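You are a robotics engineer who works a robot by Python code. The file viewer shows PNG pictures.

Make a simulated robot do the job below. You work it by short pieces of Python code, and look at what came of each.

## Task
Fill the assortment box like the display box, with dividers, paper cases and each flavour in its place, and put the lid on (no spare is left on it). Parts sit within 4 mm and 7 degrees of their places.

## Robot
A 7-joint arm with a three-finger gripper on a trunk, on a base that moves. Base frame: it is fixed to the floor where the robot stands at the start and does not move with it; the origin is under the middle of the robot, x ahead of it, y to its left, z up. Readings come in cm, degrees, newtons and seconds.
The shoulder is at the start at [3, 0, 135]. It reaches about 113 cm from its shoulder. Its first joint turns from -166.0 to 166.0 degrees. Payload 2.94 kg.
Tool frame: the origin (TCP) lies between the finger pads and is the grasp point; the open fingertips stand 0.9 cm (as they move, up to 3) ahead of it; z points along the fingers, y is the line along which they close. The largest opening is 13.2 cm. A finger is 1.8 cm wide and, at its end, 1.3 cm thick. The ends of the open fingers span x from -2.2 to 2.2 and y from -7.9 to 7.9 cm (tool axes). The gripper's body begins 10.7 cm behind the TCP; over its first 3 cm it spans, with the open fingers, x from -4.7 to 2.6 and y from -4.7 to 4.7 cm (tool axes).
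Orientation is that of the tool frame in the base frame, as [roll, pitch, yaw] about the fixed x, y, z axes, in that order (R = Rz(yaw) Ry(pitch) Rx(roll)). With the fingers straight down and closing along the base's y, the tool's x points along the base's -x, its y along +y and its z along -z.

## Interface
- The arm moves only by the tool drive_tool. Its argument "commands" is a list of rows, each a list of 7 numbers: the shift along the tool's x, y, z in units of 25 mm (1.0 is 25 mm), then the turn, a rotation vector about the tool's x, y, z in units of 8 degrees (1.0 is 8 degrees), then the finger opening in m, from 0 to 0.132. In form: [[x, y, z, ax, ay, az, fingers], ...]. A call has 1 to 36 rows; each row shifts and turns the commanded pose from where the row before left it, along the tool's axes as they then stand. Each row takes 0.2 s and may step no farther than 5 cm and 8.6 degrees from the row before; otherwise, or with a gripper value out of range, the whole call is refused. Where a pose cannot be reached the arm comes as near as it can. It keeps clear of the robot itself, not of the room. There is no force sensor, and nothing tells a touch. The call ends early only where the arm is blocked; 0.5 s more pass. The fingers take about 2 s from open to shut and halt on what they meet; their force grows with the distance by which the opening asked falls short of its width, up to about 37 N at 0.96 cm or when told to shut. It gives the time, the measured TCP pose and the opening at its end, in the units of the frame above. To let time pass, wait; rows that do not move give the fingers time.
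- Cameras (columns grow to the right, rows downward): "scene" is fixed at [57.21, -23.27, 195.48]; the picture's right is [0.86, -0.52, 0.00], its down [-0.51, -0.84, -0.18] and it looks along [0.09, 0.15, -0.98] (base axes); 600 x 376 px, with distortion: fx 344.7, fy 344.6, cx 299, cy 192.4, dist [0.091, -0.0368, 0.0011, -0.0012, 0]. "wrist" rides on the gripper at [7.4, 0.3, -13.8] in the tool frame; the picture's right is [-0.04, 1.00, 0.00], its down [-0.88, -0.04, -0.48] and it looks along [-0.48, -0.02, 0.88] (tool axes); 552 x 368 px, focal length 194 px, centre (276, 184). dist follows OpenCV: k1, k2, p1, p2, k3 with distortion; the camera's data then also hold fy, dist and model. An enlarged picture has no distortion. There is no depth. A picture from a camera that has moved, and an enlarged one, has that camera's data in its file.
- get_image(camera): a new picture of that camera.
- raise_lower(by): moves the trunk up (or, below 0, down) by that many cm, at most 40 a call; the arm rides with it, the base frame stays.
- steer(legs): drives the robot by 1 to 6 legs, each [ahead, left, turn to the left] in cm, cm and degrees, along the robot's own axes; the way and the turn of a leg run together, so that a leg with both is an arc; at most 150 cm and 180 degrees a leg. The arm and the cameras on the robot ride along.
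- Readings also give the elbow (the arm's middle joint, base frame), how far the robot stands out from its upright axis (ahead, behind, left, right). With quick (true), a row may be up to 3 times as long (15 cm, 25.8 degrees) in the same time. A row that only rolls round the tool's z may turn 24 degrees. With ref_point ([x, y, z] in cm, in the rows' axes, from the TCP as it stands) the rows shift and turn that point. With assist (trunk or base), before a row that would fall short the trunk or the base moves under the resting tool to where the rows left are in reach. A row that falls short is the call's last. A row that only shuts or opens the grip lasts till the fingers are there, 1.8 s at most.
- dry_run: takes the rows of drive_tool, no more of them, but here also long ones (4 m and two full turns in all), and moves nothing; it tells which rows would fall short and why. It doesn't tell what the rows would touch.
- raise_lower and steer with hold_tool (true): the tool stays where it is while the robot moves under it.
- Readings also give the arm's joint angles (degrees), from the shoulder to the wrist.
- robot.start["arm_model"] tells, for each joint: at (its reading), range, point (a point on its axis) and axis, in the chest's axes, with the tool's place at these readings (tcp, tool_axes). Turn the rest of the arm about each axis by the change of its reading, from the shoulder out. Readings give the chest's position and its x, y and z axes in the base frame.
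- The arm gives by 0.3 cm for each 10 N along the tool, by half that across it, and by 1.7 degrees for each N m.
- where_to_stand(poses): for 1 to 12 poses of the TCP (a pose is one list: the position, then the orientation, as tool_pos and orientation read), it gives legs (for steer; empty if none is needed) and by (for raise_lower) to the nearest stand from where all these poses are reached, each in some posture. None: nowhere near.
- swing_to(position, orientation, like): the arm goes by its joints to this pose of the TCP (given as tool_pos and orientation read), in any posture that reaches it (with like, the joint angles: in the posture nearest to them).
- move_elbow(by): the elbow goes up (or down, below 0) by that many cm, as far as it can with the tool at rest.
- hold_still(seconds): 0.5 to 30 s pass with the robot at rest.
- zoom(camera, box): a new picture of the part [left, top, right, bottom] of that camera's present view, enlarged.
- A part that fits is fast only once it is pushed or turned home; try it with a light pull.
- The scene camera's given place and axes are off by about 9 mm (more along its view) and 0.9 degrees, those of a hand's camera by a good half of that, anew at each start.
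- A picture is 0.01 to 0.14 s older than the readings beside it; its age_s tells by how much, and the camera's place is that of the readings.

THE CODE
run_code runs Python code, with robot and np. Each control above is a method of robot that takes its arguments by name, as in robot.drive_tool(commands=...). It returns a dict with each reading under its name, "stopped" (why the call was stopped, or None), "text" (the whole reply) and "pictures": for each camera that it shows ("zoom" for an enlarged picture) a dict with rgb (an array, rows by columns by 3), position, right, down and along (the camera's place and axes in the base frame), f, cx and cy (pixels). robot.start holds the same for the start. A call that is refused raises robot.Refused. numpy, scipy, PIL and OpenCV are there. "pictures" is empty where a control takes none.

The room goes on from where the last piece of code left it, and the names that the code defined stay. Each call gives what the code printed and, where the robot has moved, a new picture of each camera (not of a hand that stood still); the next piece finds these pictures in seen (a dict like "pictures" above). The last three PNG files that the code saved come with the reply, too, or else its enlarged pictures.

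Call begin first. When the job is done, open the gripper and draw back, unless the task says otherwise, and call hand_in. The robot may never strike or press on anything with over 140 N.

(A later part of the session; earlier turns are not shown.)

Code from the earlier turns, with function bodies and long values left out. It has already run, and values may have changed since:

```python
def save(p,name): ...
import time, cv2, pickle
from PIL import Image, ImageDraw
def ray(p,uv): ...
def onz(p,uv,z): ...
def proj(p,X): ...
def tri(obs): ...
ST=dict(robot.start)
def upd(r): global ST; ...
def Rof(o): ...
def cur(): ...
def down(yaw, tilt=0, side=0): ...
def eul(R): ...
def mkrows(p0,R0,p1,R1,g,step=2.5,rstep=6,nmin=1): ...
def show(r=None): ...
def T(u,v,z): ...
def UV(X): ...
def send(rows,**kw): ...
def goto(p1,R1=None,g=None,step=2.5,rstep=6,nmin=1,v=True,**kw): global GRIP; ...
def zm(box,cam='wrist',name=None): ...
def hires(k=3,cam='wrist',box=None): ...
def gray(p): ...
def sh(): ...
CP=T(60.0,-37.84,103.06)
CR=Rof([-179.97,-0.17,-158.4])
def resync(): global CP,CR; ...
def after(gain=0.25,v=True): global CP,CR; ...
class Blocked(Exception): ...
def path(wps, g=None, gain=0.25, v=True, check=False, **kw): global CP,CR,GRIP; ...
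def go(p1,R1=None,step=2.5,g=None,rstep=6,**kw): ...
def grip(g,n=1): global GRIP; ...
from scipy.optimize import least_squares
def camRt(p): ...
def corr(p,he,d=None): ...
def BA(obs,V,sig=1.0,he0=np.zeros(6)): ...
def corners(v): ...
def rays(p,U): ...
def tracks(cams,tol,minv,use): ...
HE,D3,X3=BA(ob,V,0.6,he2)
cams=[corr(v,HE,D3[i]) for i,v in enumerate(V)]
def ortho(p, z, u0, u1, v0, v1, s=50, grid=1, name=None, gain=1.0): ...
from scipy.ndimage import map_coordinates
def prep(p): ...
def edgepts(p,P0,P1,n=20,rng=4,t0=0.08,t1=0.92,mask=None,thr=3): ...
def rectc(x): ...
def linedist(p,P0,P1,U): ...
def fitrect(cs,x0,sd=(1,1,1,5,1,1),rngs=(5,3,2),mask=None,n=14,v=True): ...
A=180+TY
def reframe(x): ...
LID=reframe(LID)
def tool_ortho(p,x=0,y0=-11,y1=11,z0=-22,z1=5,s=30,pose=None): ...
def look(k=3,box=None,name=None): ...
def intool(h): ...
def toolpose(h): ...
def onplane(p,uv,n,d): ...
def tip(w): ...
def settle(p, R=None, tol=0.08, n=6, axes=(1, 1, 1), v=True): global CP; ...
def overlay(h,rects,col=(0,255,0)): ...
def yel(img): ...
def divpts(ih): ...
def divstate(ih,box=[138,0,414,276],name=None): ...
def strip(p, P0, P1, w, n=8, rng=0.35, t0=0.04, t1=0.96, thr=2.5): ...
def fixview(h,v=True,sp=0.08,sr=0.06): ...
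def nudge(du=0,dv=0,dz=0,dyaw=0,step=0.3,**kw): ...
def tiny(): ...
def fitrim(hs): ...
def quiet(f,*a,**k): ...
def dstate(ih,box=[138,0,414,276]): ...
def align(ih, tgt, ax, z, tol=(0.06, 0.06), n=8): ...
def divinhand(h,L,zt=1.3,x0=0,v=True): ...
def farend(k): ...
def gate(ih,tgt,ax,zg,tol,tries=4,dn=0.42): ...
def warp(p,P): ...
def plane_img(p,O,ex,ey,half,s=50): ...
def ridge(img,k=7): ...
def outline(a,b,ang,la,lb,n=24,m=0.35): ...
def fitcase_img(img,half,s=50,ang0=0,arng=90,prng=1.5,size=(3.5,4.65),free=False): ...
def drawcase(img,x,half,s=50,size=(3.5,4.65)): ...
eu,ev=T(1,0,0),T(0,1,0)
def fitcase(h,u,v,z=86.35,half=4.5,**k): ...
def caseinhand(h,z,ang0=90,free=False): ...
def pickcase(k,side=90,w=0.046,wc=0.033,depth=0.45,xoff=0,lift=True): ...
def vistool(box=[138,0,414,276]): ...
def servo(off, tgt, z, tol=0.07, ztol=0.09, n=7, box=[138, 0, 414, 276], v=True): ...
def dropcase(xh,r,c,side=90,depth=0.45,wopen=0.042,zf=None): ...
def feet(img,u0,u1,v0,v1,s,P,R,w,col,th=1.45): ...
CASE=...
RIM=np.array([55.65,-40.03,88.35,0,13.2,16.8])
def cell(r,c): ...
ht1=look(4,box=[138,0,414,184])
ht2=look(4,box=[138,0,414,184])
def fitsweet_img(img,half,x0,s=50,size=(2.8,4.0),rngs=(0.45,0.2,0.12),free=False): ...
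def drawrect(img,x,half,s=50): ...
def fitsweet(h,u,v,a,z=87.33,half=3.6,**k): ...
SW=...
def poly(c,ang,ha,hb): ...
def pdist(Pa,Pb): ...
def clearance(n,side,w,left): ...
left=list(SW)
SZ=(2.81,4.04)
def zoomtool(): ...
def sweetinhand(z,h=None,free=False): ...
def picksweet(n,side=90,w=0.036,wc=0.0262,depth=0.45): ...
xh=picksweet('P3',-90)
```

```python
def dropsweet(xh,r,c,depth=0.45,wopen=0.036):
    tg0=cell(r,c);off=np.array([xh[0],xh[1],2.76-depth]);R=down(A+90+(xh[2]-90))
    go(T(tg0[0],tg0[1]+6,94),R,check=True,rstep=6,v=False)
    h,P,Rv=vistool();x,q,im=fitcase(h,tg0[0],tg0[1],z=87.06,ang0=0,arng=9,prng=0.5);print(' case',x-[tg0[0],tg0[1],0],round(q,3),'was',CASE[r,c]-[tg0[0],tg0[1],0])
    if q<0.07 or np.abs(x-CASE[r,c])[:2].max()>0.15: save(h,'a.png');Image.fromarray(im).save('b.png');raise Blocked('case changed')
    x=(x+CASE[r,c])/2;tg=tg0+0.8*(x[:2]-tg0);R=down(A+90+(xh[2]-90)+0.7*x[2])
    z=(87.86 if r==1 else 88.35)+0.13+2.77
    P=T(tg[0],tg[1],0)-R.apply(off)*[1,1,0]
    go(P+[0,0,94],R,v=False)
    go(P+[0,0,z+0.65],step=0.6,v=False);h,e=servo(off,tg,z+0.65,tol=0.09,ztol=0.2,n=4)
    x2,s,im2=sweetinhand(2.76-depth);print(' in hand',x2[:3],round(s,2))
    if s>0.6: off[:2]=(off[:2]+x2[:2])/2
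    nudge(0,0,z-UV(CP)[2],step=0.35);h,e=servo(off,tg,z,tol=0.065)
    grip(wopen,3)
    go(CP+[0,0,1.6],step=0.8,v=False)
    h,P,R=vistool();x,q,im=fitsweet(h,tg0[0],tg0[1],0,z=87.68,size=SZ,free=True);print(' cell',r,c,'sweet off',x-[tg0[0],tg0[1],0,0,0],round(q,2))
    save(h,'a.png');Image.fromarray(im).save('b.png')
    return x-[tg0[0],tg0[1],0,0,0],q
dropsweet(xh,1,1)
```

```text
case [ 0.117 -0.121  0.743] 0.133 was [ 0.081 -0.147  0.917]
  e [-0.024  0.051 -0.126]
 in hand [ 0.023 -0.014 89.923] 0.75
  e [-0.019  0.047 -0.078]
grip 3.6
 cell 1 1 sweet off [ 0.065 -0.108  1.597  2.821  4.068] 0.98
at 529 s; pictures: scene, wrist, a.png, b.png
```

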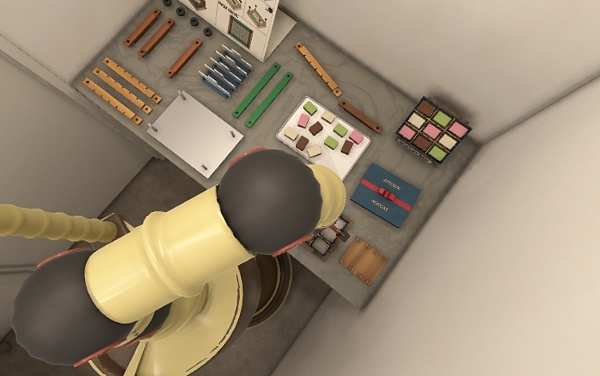

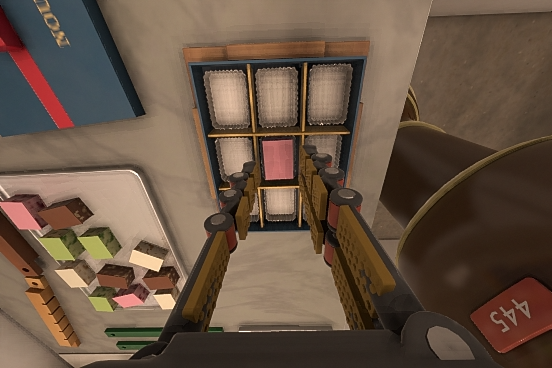

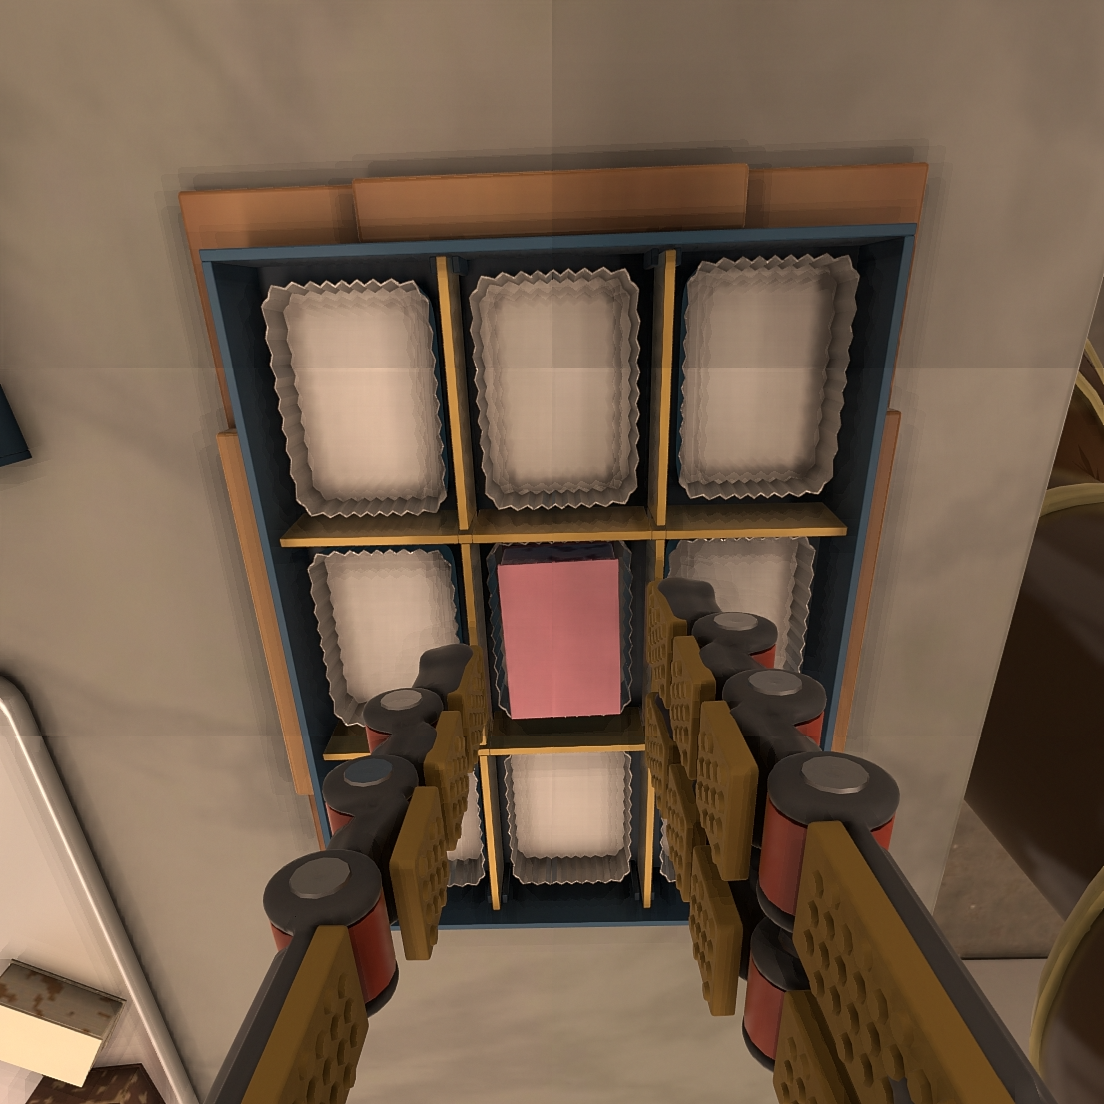

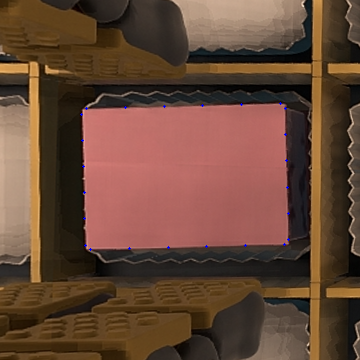

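```python
xh=picksweet('G3',90)
if 2.7<ST['grip_width']<3.0: dropsweet(xh,0,2)
```

```text
fit [ 80.108 -28.288   3.59 ] 0.98
settled [ 80.106 -28.317  89.59 ] after 1
 before closing [ 0.05  -0.01  89.773] 1.0
grip 2.83
 in hand [-0.001 -0.013 89.865] 0.93 width 2.83
 case [ 0.    -0.115  0.   ] 0.122 was [-0.022 -0.104  0.518]
  e [ 0.03  -0.112 -0.021]
  e [-0.083  0.109 -0.048]
  e [0.01  0.07  0.018]
 in hand [-0.005 -0.018 89.694] 0.84
  e [ 0.003  0.079 -0.056]
  e [ 0.001 -0.006  0.01 ]
grip 3.58
 cell 0 2 sweet off [-0.047 -0.076 -0.121  2.819  4.067] 1.0
at 551 s; pictures: scene, wrist, a.png, b.png
```

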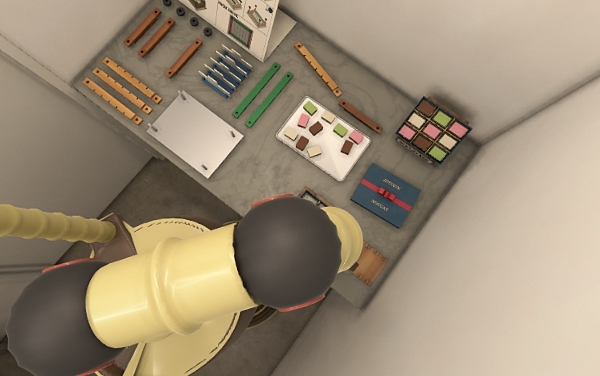

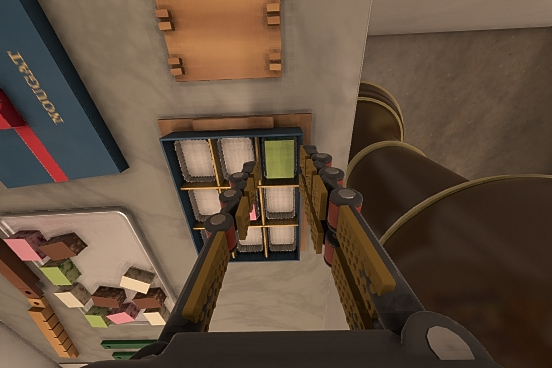

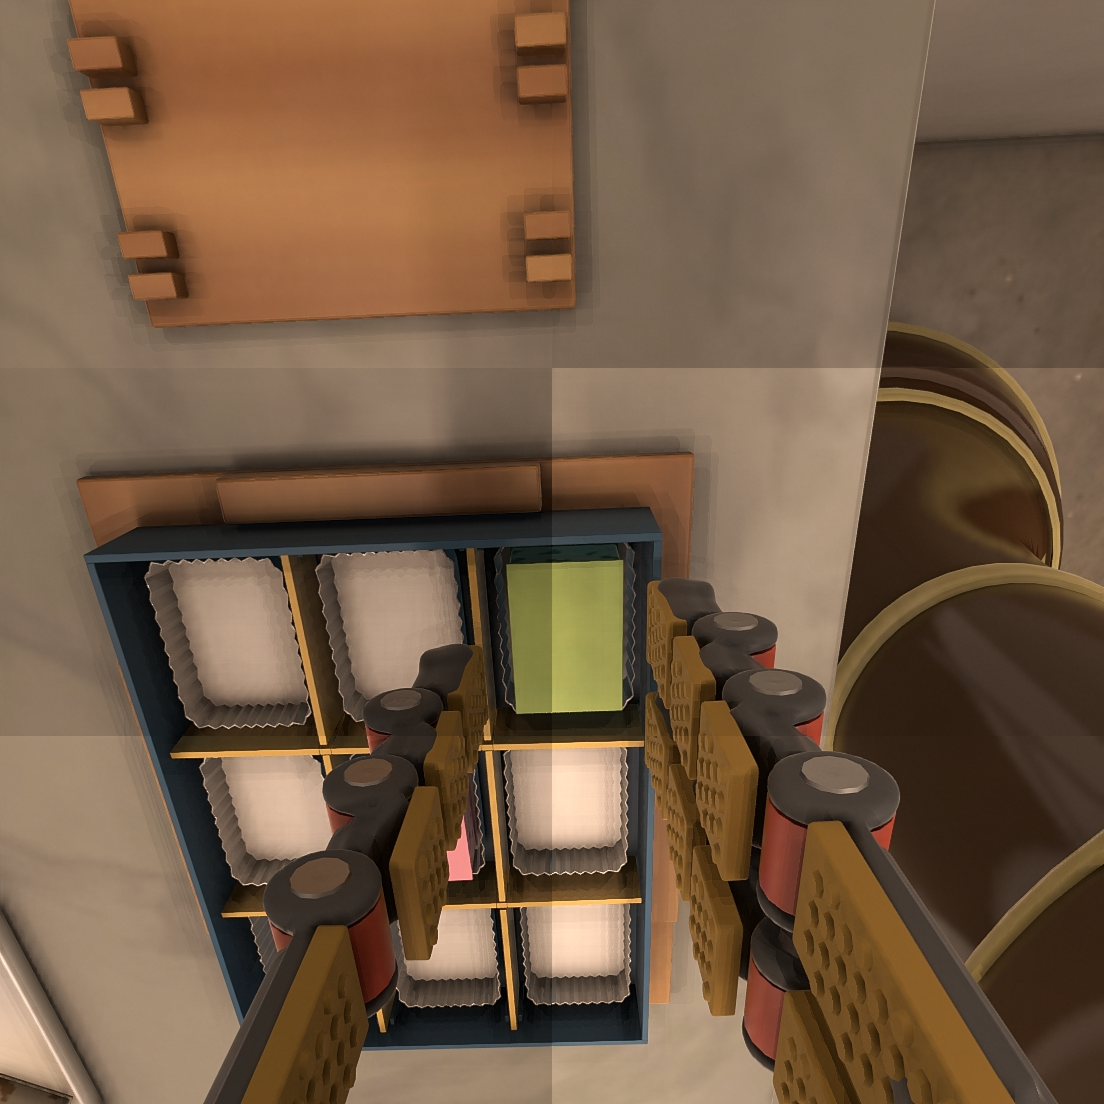

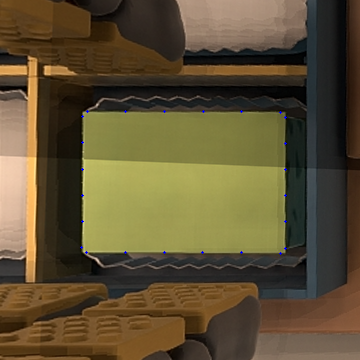

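```python
def good(o,q): return q>0.6 and np.abs(o[:2]).max()<0.25 and abs(o[2])<4
xh=picksweet('G2',90)
if 2.7<ST['grip_width']<3.0:
    o,q=dropsweet(xh,2,1)
    if good(o,q): xh=picksweet('B2',90)
```

```text
fit [ 85.419 -28.118  -1.456] 0.98
settled [ 85.469 -28.251  89.68 ] after 0
 before closing [-0.019 -0.015 89.961] 1.0
grip 2.85
 in hand [-0.13  -0.014 89.872] 0.84 width 2.85
 case [0.08  0.015 0.002] 0.119 was [0.05  0.023 0.401]
  e [0.03  0.037 0.028]
 in hand [-0.134 -0.013 89.941] 0.88
  e [-0.048  0.12   0.007]
  e [ 0.077 -0.011 -0.014]
  e [-0.031 -0.036 -0.083]
grip 3.61
 cell 2 1 sweet off [ 0.053 -0.045  0.117  2.821  4.07 ] 0.93
 fit [ 82.085 -33.381 -77.108] 0.89
settled [ 82.101 -33.376  89.72 ] after 3
 before closing [-0.018 -0.012 90.06 ] 0.91
grip 2.85
 in hand [-0.069 -0.015 89.524] 0.66 width 2.85
at 584 s; pictures: scene, wrist, b.png, a.png
```

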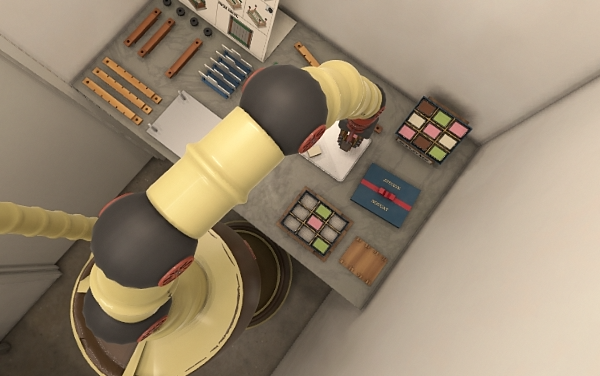

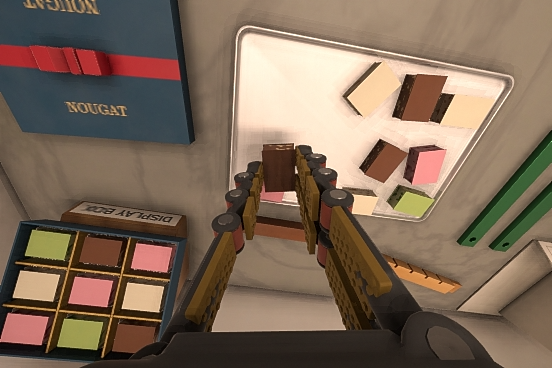

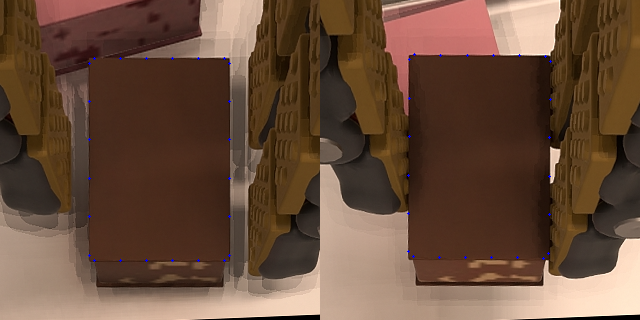

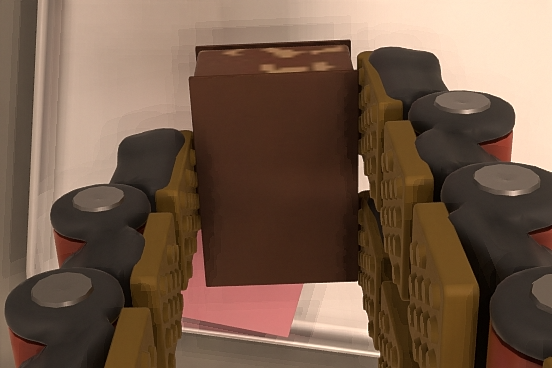

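```python
xh[2]=89.85
o,q=dropsweet(xh,0,1)
if good(o,q):
    xh=picksweet('P1',90)
    if 2.7<ST['grip_width']<3.0: o,q=dropsweet(xh,2,2)
```

```text
case [ 0.12  -0.075  0.   ] 0.12 was [ 0.092 -0.081  0.265]
  e [-0.009  0.006  0.083]
 in hand [-0.071 -0.012 89.87 ] 0.75
  e [-0.014 -0.047  0.023]
grip 3.61
 cell 0 1 sweet off [ 0.068 -0.087 -0.028  2.82   4.061] 0.96
 fit [ 86.589 -33.771  -2.647] 0.91
settled [ 86.589 -33.794  89.67 ] after 3
 before closing [ 0.061  0.072 89.268] 0.96
grip 2.83
 in hand [ 0.026 -0.012 90.015] 0.95 width 2.83
 case [-0.093  0.039  0.296] 0.108 was [-0.     0.055 -0.   ]
  e [ 0.063  0.021 -0.076]
 in hand [ 0.007 -0.015 89.795] 0.89
  e [ 0.047  0.088 -0.029]
  e [-0.043  0.047  0.029]
grip 3.6
 cell 2 2 sweet off [-0.072  0.028  0.594  2.828  4.075] 0.95
at 614 s; pictures: scene, wrist, a.png, b.png
```

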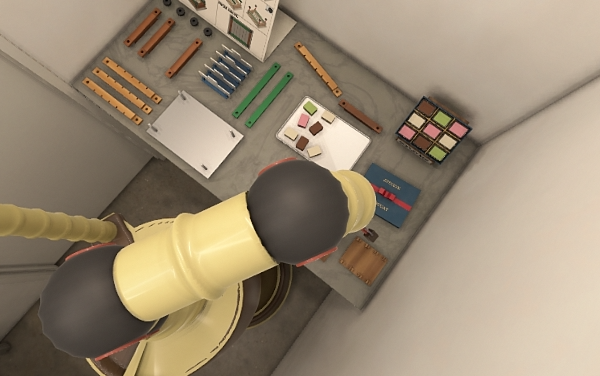

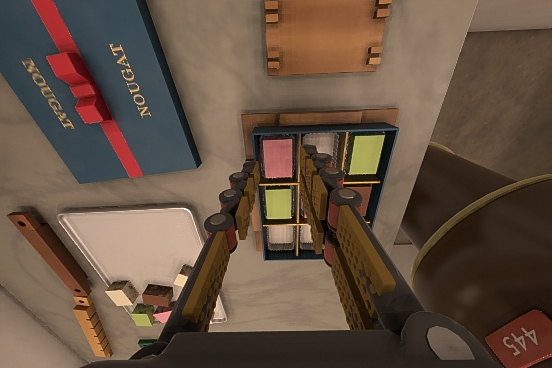

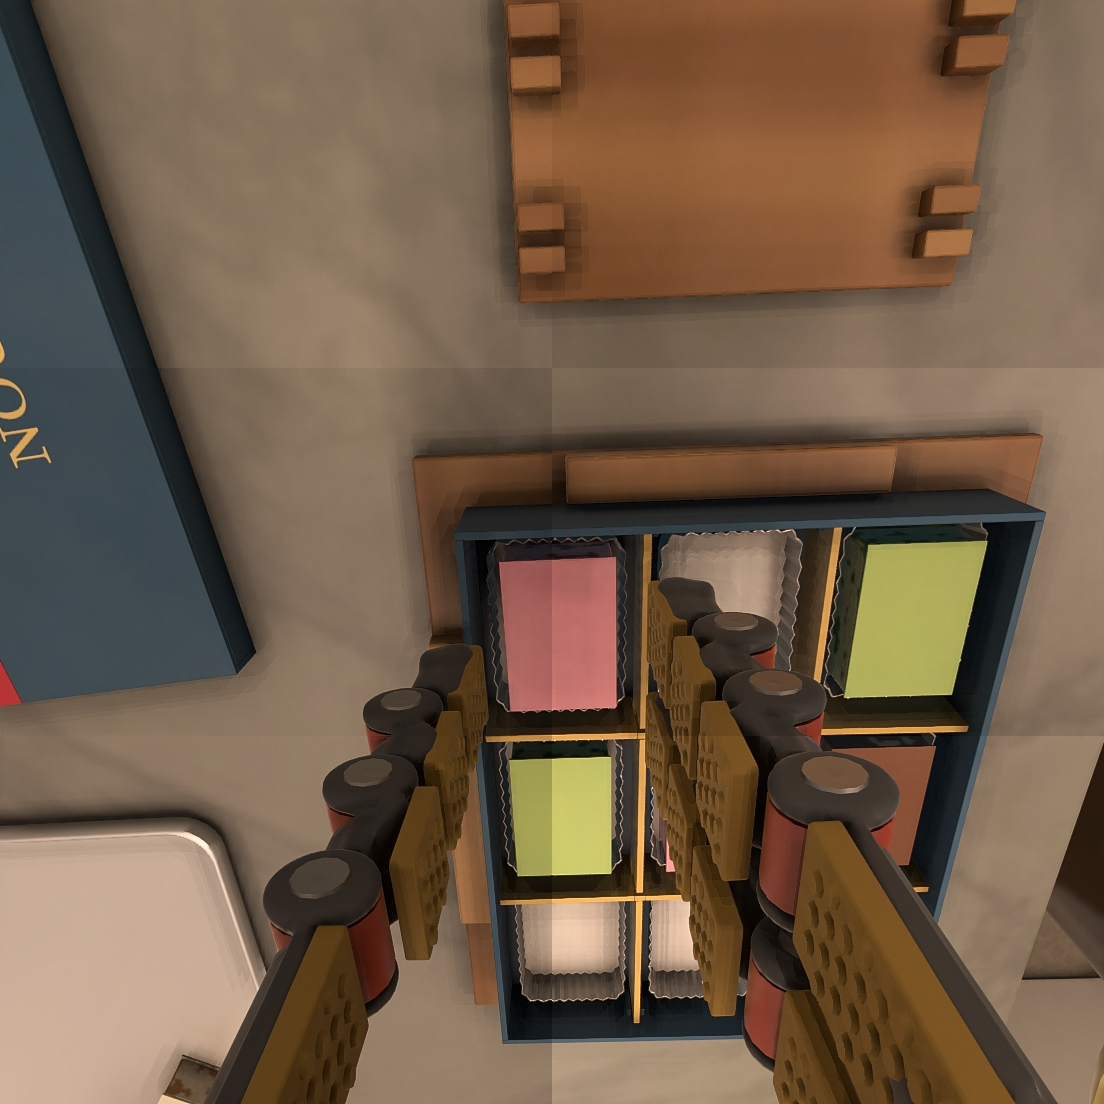

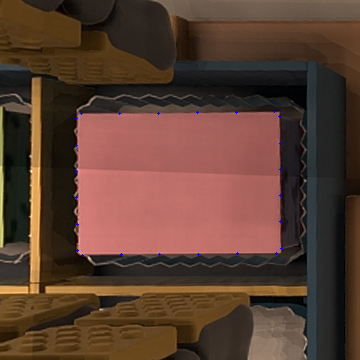

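```python
xh=picksweet('C3',90)
if 2.7<ST['grip_width']<3.0:
    o,q=dropsweet(xh,1,2)
    if good(o,q):
        xh=picksweet('C2',90)
        if 2.7<ST['grip_width']<3.0: o,q=dropsweet(xh,1,0)
```

```text
fit [ 74.32  -25.629  57.72 ] 0.93
settled [ 74.228 -25.65   89.67 ] after 1
 before closing [ 0.145  0.085 89.757] 0.89
grip 2.8
 in hand [ 0.083 -0.016 89.884] 0.91 width 2.8
 case [ 0.054 -0.012  0.704] 0.123 was [0.033 0.002 0.939]
  e [-0.017  0.153  0.01 ]
  e [ 0.04  -0.032 -0.036]
 in hand [ 0.087 -0.015 89.95 ] 0.88
  e [ 0.007 -0.125 -0.056]
  e [ 0.001 -0.051 -0.028]
grip 3.62
 cell 1 2 sweet off [0.102 0.061 0.535 2.82  4.062] 1.0
 fit [ 74.341 -16.087   3.521] 0.84
settled [ 74.416 -16.037  89.56 ] after 1
 before closing [ 0.026 -0.037 90.353] 0.93
grip 2.85
 in hand [ 0.027 -0.01  89.775] 0.89 width 2.85
 case [ 0.008 -0.053  0.566] 0.127 was [-0.009 -0.08   0.415]
  e [-0.046 -0.093  0.102]
  e [0.034 0.23  0.037]
  e [-0.008 -0.062  0.071]
 in hand [ 0.016 -0.016 89.916] 0.86
  e [ 0.164 -0.093  0.069]
  e [-0.118  0.026 -0.035]
  e [-0.13   0.013 -0.025]
  e [-0.067  0.004  0.027]
  e [-0.007 -0.008 -0.033]
grip 3.59
 cell 1 0 sweet off [ 0.077 -0.075 -0.088  2.817  4.088] 0.95
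at 660 s; pictures: scene, wrist, a.png, b.png
```

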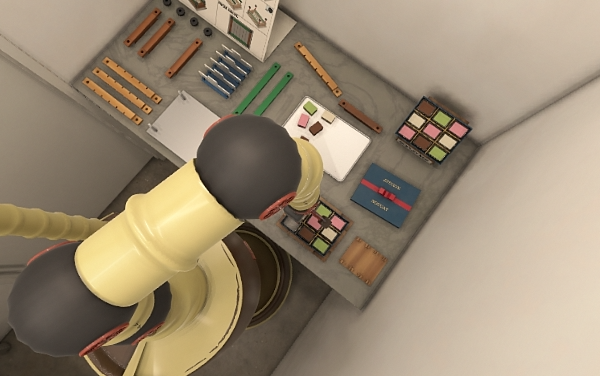

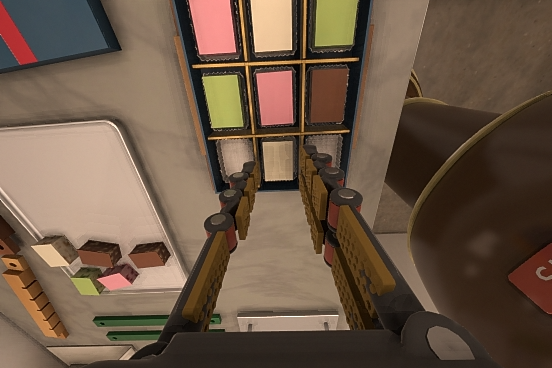

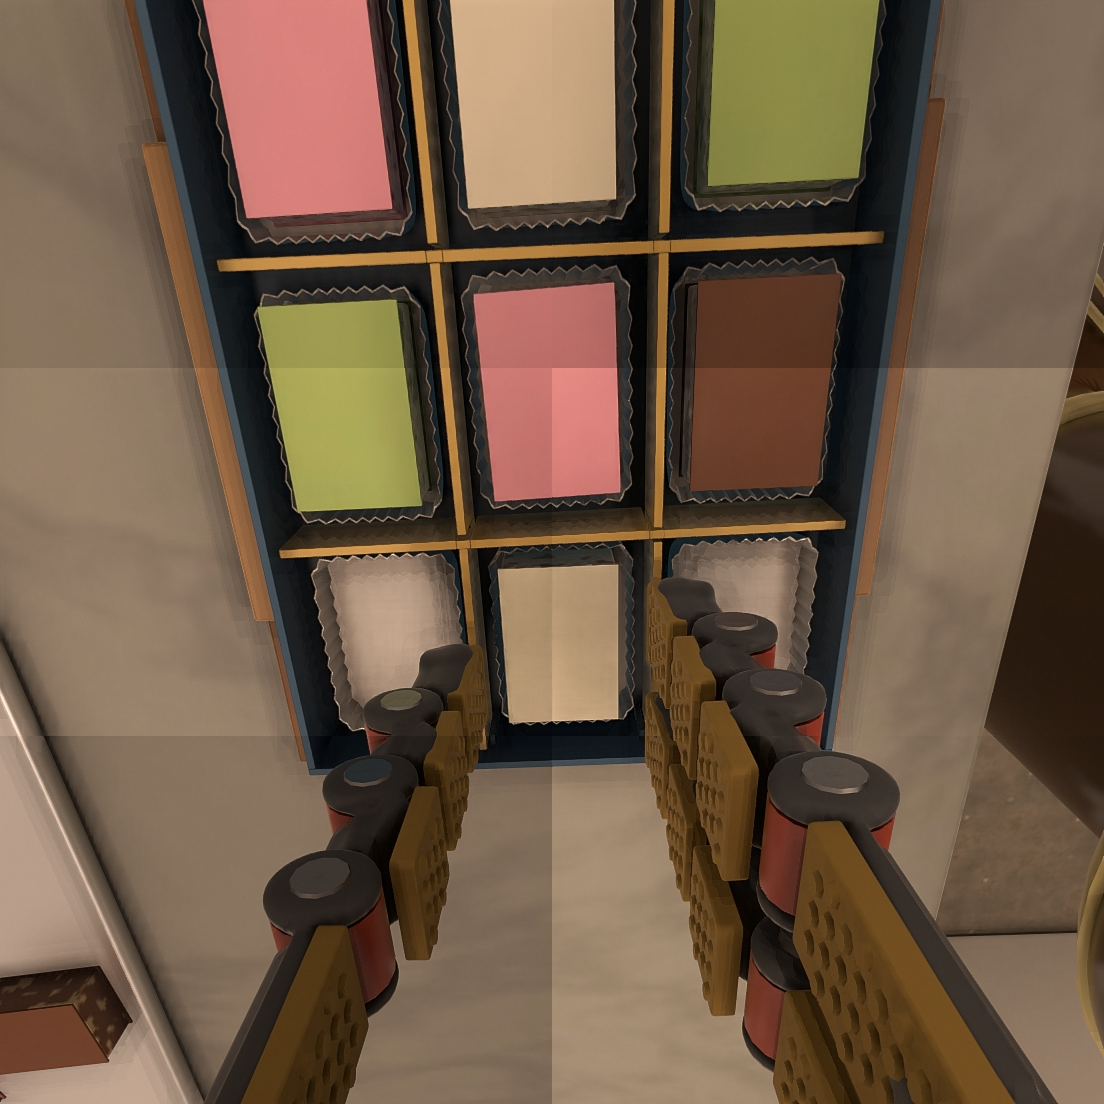

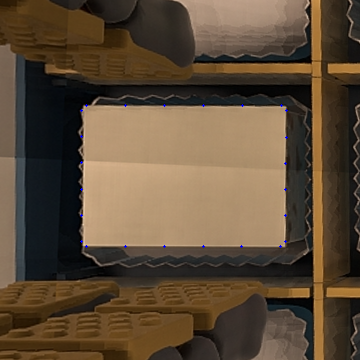

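```python
xh=picksweet('B3',90)
if 2.7<ST['grip_width']<3.0:
    xh[2]=89.85
    o,q=dropsweet(xh,2,0)
    if good(o,q): xh=picksweet('P2',90,w=0.0335)
```

```text
fit [ 74.179 -20.96  -83.214] 0.86
settled [ 74.087 -20.974  89.61 ] after 4
 before closing [ 0.006  0.086 89.712] 0.89
grip 2.81
 in hand [ 0.07  -0.012 89.919] 0.88 width 2.81
 case [-0.105 -0.023  0.701] 0.123 was [-0.1   -0.055  0.002]
  e [ 0.032 -0.042 -0.015]
 in hand [ 0.064 -0.002 89.785] 0.89
  e [-0.009 -0.009 -0.113]
  e [0.069 0.007 0.054]
  e [0.048 0.021 0.059]
grip 3.61
 cell 2 0 sweet off [-0.132  0.028 -0.31   2.837  4.055] 0.93
 fit [ 80.618 -16.558 -72.797] 0.7
settled [ 80.482 -16.575  89.63 ] after 0
 before closing [-0.028  0.008 89.725] 0.86
grip 2.85
 in hand [-0.003 -0.014 90.04 ] 0.8 width 2.85
at 692 s; pictures: scene, wrist, b.png, a.png
```

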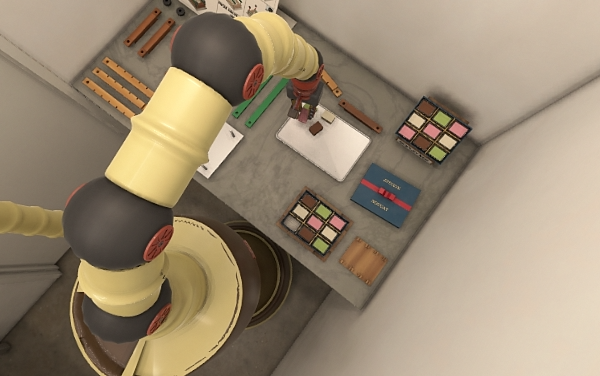

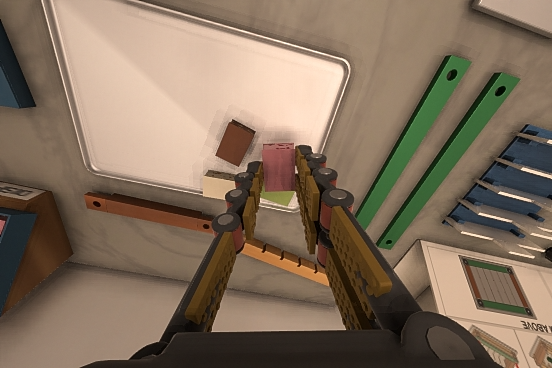

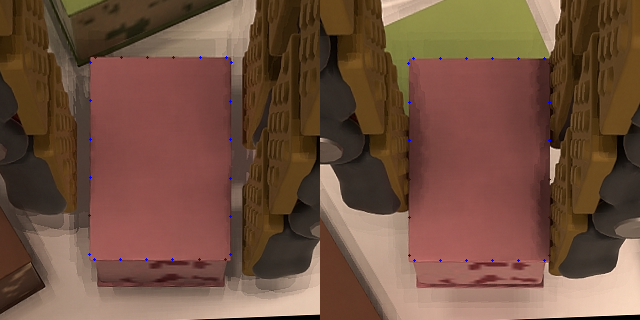

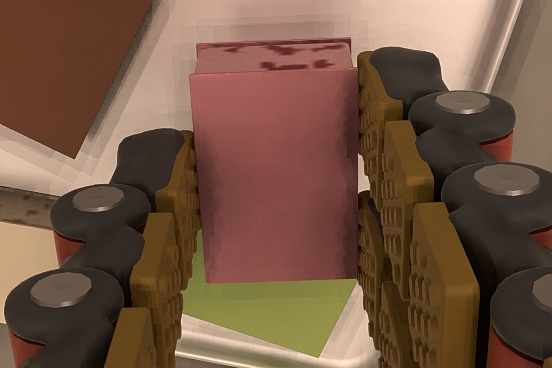

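```python
o,q=dropsweet(xh,0,0)
go(T(55.6,-36,96),down(A+90,8),g=0.12);hv1=fixview(look(4,box=[138,0,414,184]))
go(T(60.5,-40,96),down(A,8),rstep=8);hv2=fixview(look(4,box=[138,0,414,184]))
for r in range(3):
    for c in range(3):
        tg=cell(r,c);d=np.array([tg[0],tg[1],0])
        xs=[fitsweet(h,tg[0],tg[1],0,z=87.68,size=SZ)[0][:3]-d for h in(hv1,hv2)]
        xc=fitcase(hv2,tg[0],tg[1],z=87.06,ang0=0,arng=6,prng=0.2)
        print(r,c,'sweet',xs[0],xs[1],'case',xc[0]-d,round(xc[1],3))
im=ortho(hv2,87.68,48,63,-50,-30,55,grid=0,gain=1.1)
# display box, straightened: near edge at the bottom, the robot's left at the left
NL,FL=T(93.23,-42.8,91.27),T(103.99,-42.8,98.8);e1=(FL-NL)/np.linalg.norm(FL-NL);nrm=np.cross(e1,ev)
a_,b_=np.meshgrid(14.2-np.arange(825)/55,1.5-np.arange(1100)/55,indexing='ij')
imd=warp(cams[9],NL-0.6*nrm+a_[...,None]*e1+b_[...,None]*ev)
Image.fromarray(np.concatenate([im,imd],1)).resize((1650,619)).save('a.png')
```

```text
case [ 0.019 -0.011  0.315] 0.13 was [-0.02  -0.045  0.001]
  e [ 0.104 -0.028 -0.077]
  e [-0.019  0.036  0.042]
 in hand [-0.008 -0.015 89.925] 0.82
  e [ 0.03   0.107 -0.076]
  e [-0.108 -0.008 -0.034]
  e [-0.025 -0.043  0.053]
grip 3.62
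 cell 0 0 sweet off [ 0.023 -0.108  0.336  2.83   4.054] 0.96
t 703.6 at [ 55.51  -36.021  95.94 ] err(uv) [-0.09  -0.021 -0.06 ] rot err [ 0.2   -0.099 -0.086] grip 12.01
view fix [-0.018 -0.124 -0.024] [-0.028 -0.013 -0.014] med 0.04 [11, 0, 10, 12]
t 706.6 at [ 60.598 -39.888  96.02 ] err(uv) [0.098 0.112 0.02 ] rot err [ 0.396  0.099 -0.356] grip 12.01
view fix [ 0.015  0.127 -0.061] [ 0.004 -0.016 -0.141] med 0.06 [12, 12, 12, 12]
0 0 sweet [ 0.012 -0.124  0.018] [ 0.011 -0.115  0.224] case [-0.027 -0.035  0.41 ] 0.154
0 1 sweet [ 0.043 -0.118 -0.024] [ 0.042 -0.126 -0.057] case [ 0.107 -0.078  0.412] 0.154
0 2 sweet [-0.066 -0.112  0.015] [-0.058 -0.115 -0.103] case [-0.04  -0.125  0.001] 0.138
1 0 sweet [ 0.073 -0.113 -0.291] [ 0.072 -0.1   -0.281] case [-0.012 -0.062  0.397] 0.177
1 1 sweet [ 0.062 -0.129  1.497] [ 0.063 -0.134  1.59 ] case [ 0.074 -0.15   0.813] 0.161
1 2 sweet [0.098 0.025 0.439] [0.097 0.022 0.495] case [ 0.022 -0.008  0.719] 0.157
2 0 sweet [-0.109  0.013 -0.101] [-0.11   0.014 -0.056] case [-0.08  -0.035  0.   ] 0.16
2 1 sweet [ 0.072 -0.07   0.063] [ 0.072 -0.07   0.098] case [ 0.02   0.035 -0.003] 0.161
2 2 sweet [-0.047 -0.008  0.401] [-0.043 -0.018  0.477] case [-0.015  0.038 -0.613] 0.132
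at 707 s; pictures: scene, wrist, b.png, a.png
```

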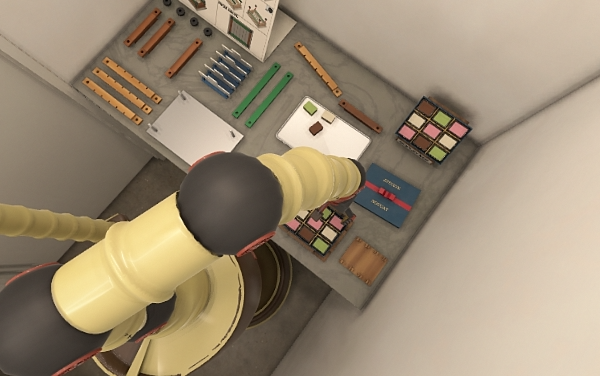

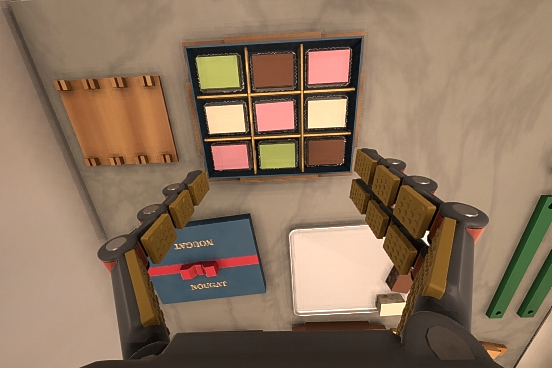

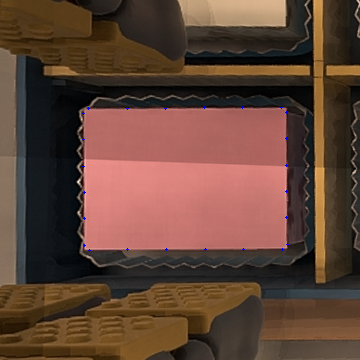

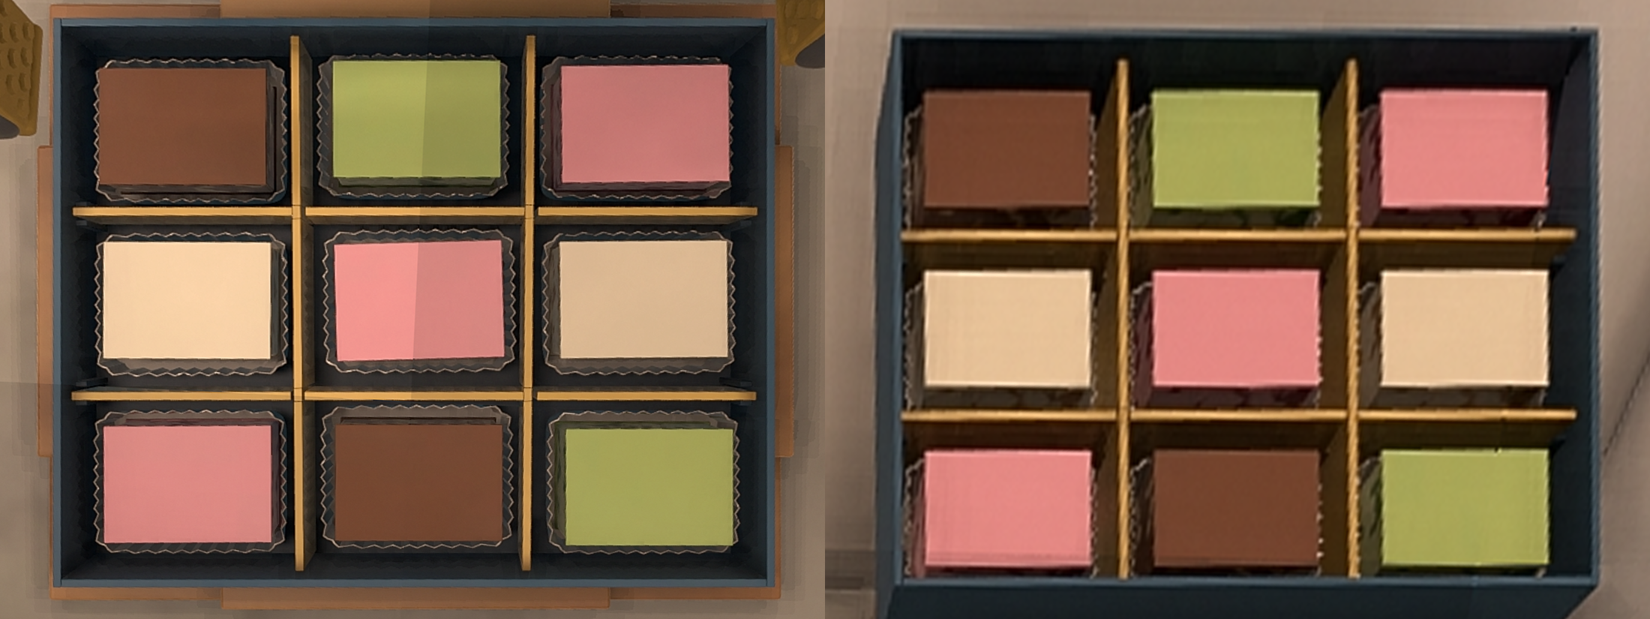

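```python
go(T(80,-52.5,97),down(A+6,5),check=True,g=0.10)
hL1=look(4,box=[138,0,414,276])
go(T(74,-46,95),down(A+6+70,-10),rstep=8,check=True)
hL2=look(4,box=[138,0,414,276])
for h in(hL1,hL2): fitrect([h],LID,sd=(1,1,.01,3,.001,.001),rngs=(14,5,2))
save(hL1,'a.png');save(hL2,'b.png')
```

```text
t 709.1 at [ 79.702 -52.241  96.99 ] err(uv) [-0.298  0.259 -0.01 ] rot err [ 0.386  0.141 -0.135] grip 10.01
t 711.4 at [ 74.087 -46.159  95.04 ] err(uv) [ 0.087 -0.159  0.04 ] rot err [ 0.049 -0.215 -0.035] grip 10.01
rect [ 76.731 -52.601  86.823   5.954  14.041  17.649] med px 0.19 n 51
rect [ 76.831 -52.438  86.762   5.92   14.041  17.649] med px 0.13 n 34
at 711 s; pictures: scene, wrist, a.png, b.png
```

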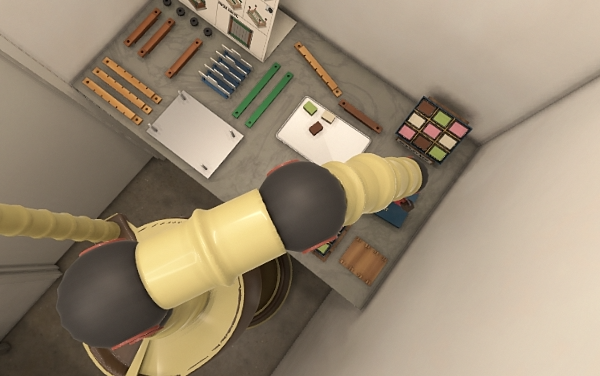

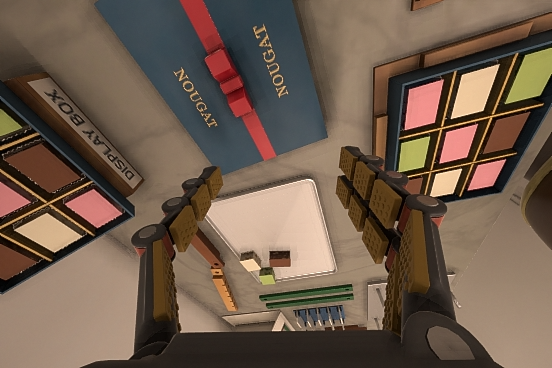

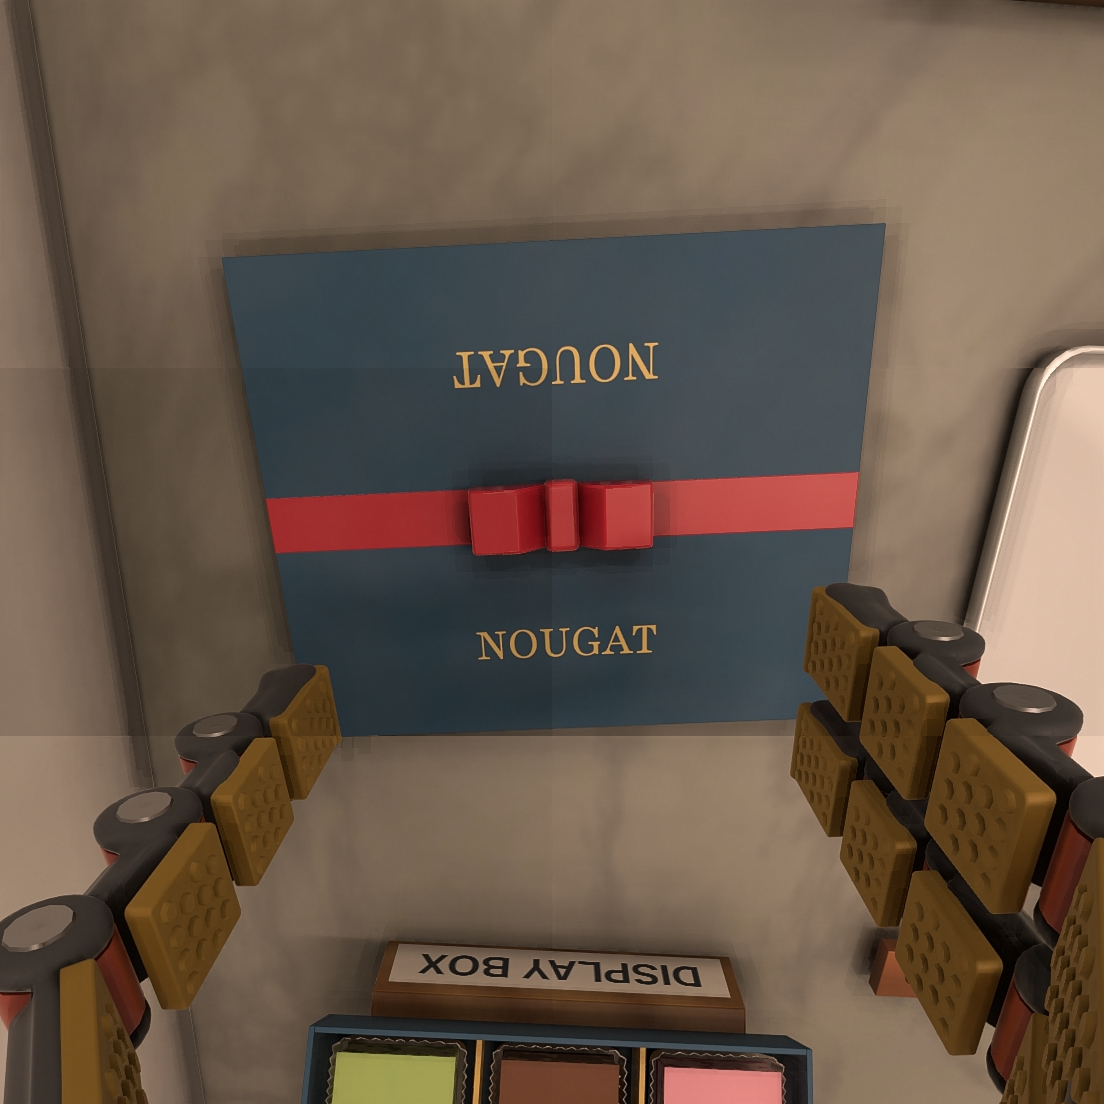

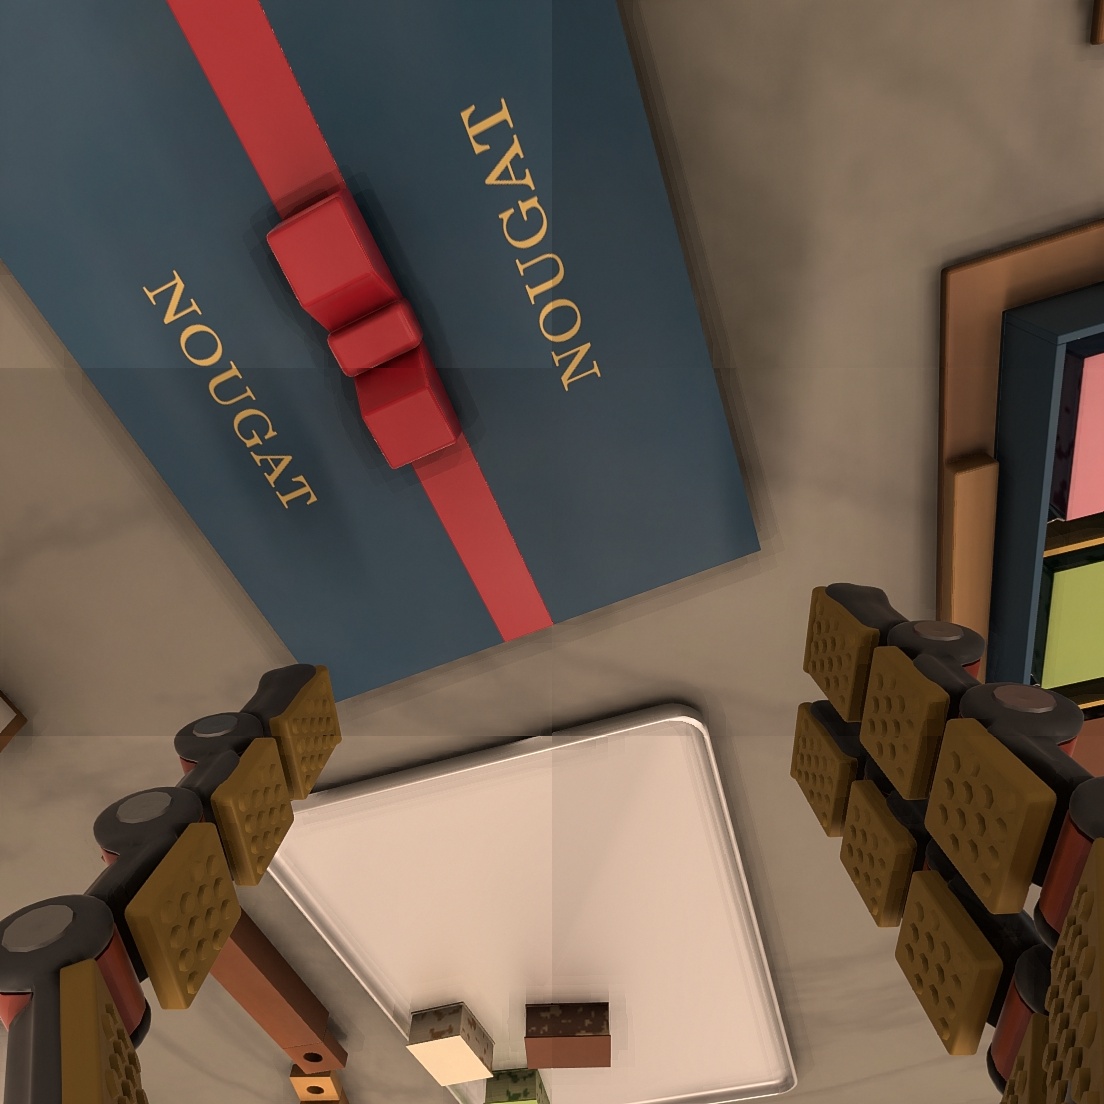

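```python
go(T(RIM[0],RIM[1],95),down(A+90),rstep=8,check=True,g=0.032)
refs=[]
for z in(94,93.2):
    go(T(RIM[0],RIM[1],z),step=0.8);h0=look(4,box=[138,0,414,276]);refs.append(fixview(h0));print(fitrim([h0]))
h=refs[-1];save(h,'a.png')
ortho(h,85.56,42,66,-60,-46,55,name='b.png',gain=1.3);
```

```text
t 713.5 at [ 55.609 -39.955  95.05 ] err(uv) [-0.041  0.075  0.05 ] rot err [ 0.  -0.3  0.1] grip 3.22
t 714.2 at [ 55.702 -40.107  94.08 ] err(uv) [ 0.052 -0.077  0.08 ] rot err [ 0.1   -0.025  0.075] grip 3.22
view fix [-0.117 -0.088 -0.03 ] [-0.003  0.016 -0.023] med 0.06 [9, 5, 9, 12]
[ 55.769 -39.943  88.35    0.032  13.2    16.8  ]
t 714.9 at [ 55.679 -39.939  93.12 ] err(uv) [ 0.029  0.091 -0.08 ] rot err [0.075 0.081 0.056] grip 3.22
view fix [-0.078  0.023 -0.143] [ 0.012  0.018 -0.031] med 0.05 [7, 6, 10, 12]
[ 55.749 -40.06   88.35   -0.044  13.2    16.8  ]
at 715 s; pictures: scene, wrist, a.png, b.png
```

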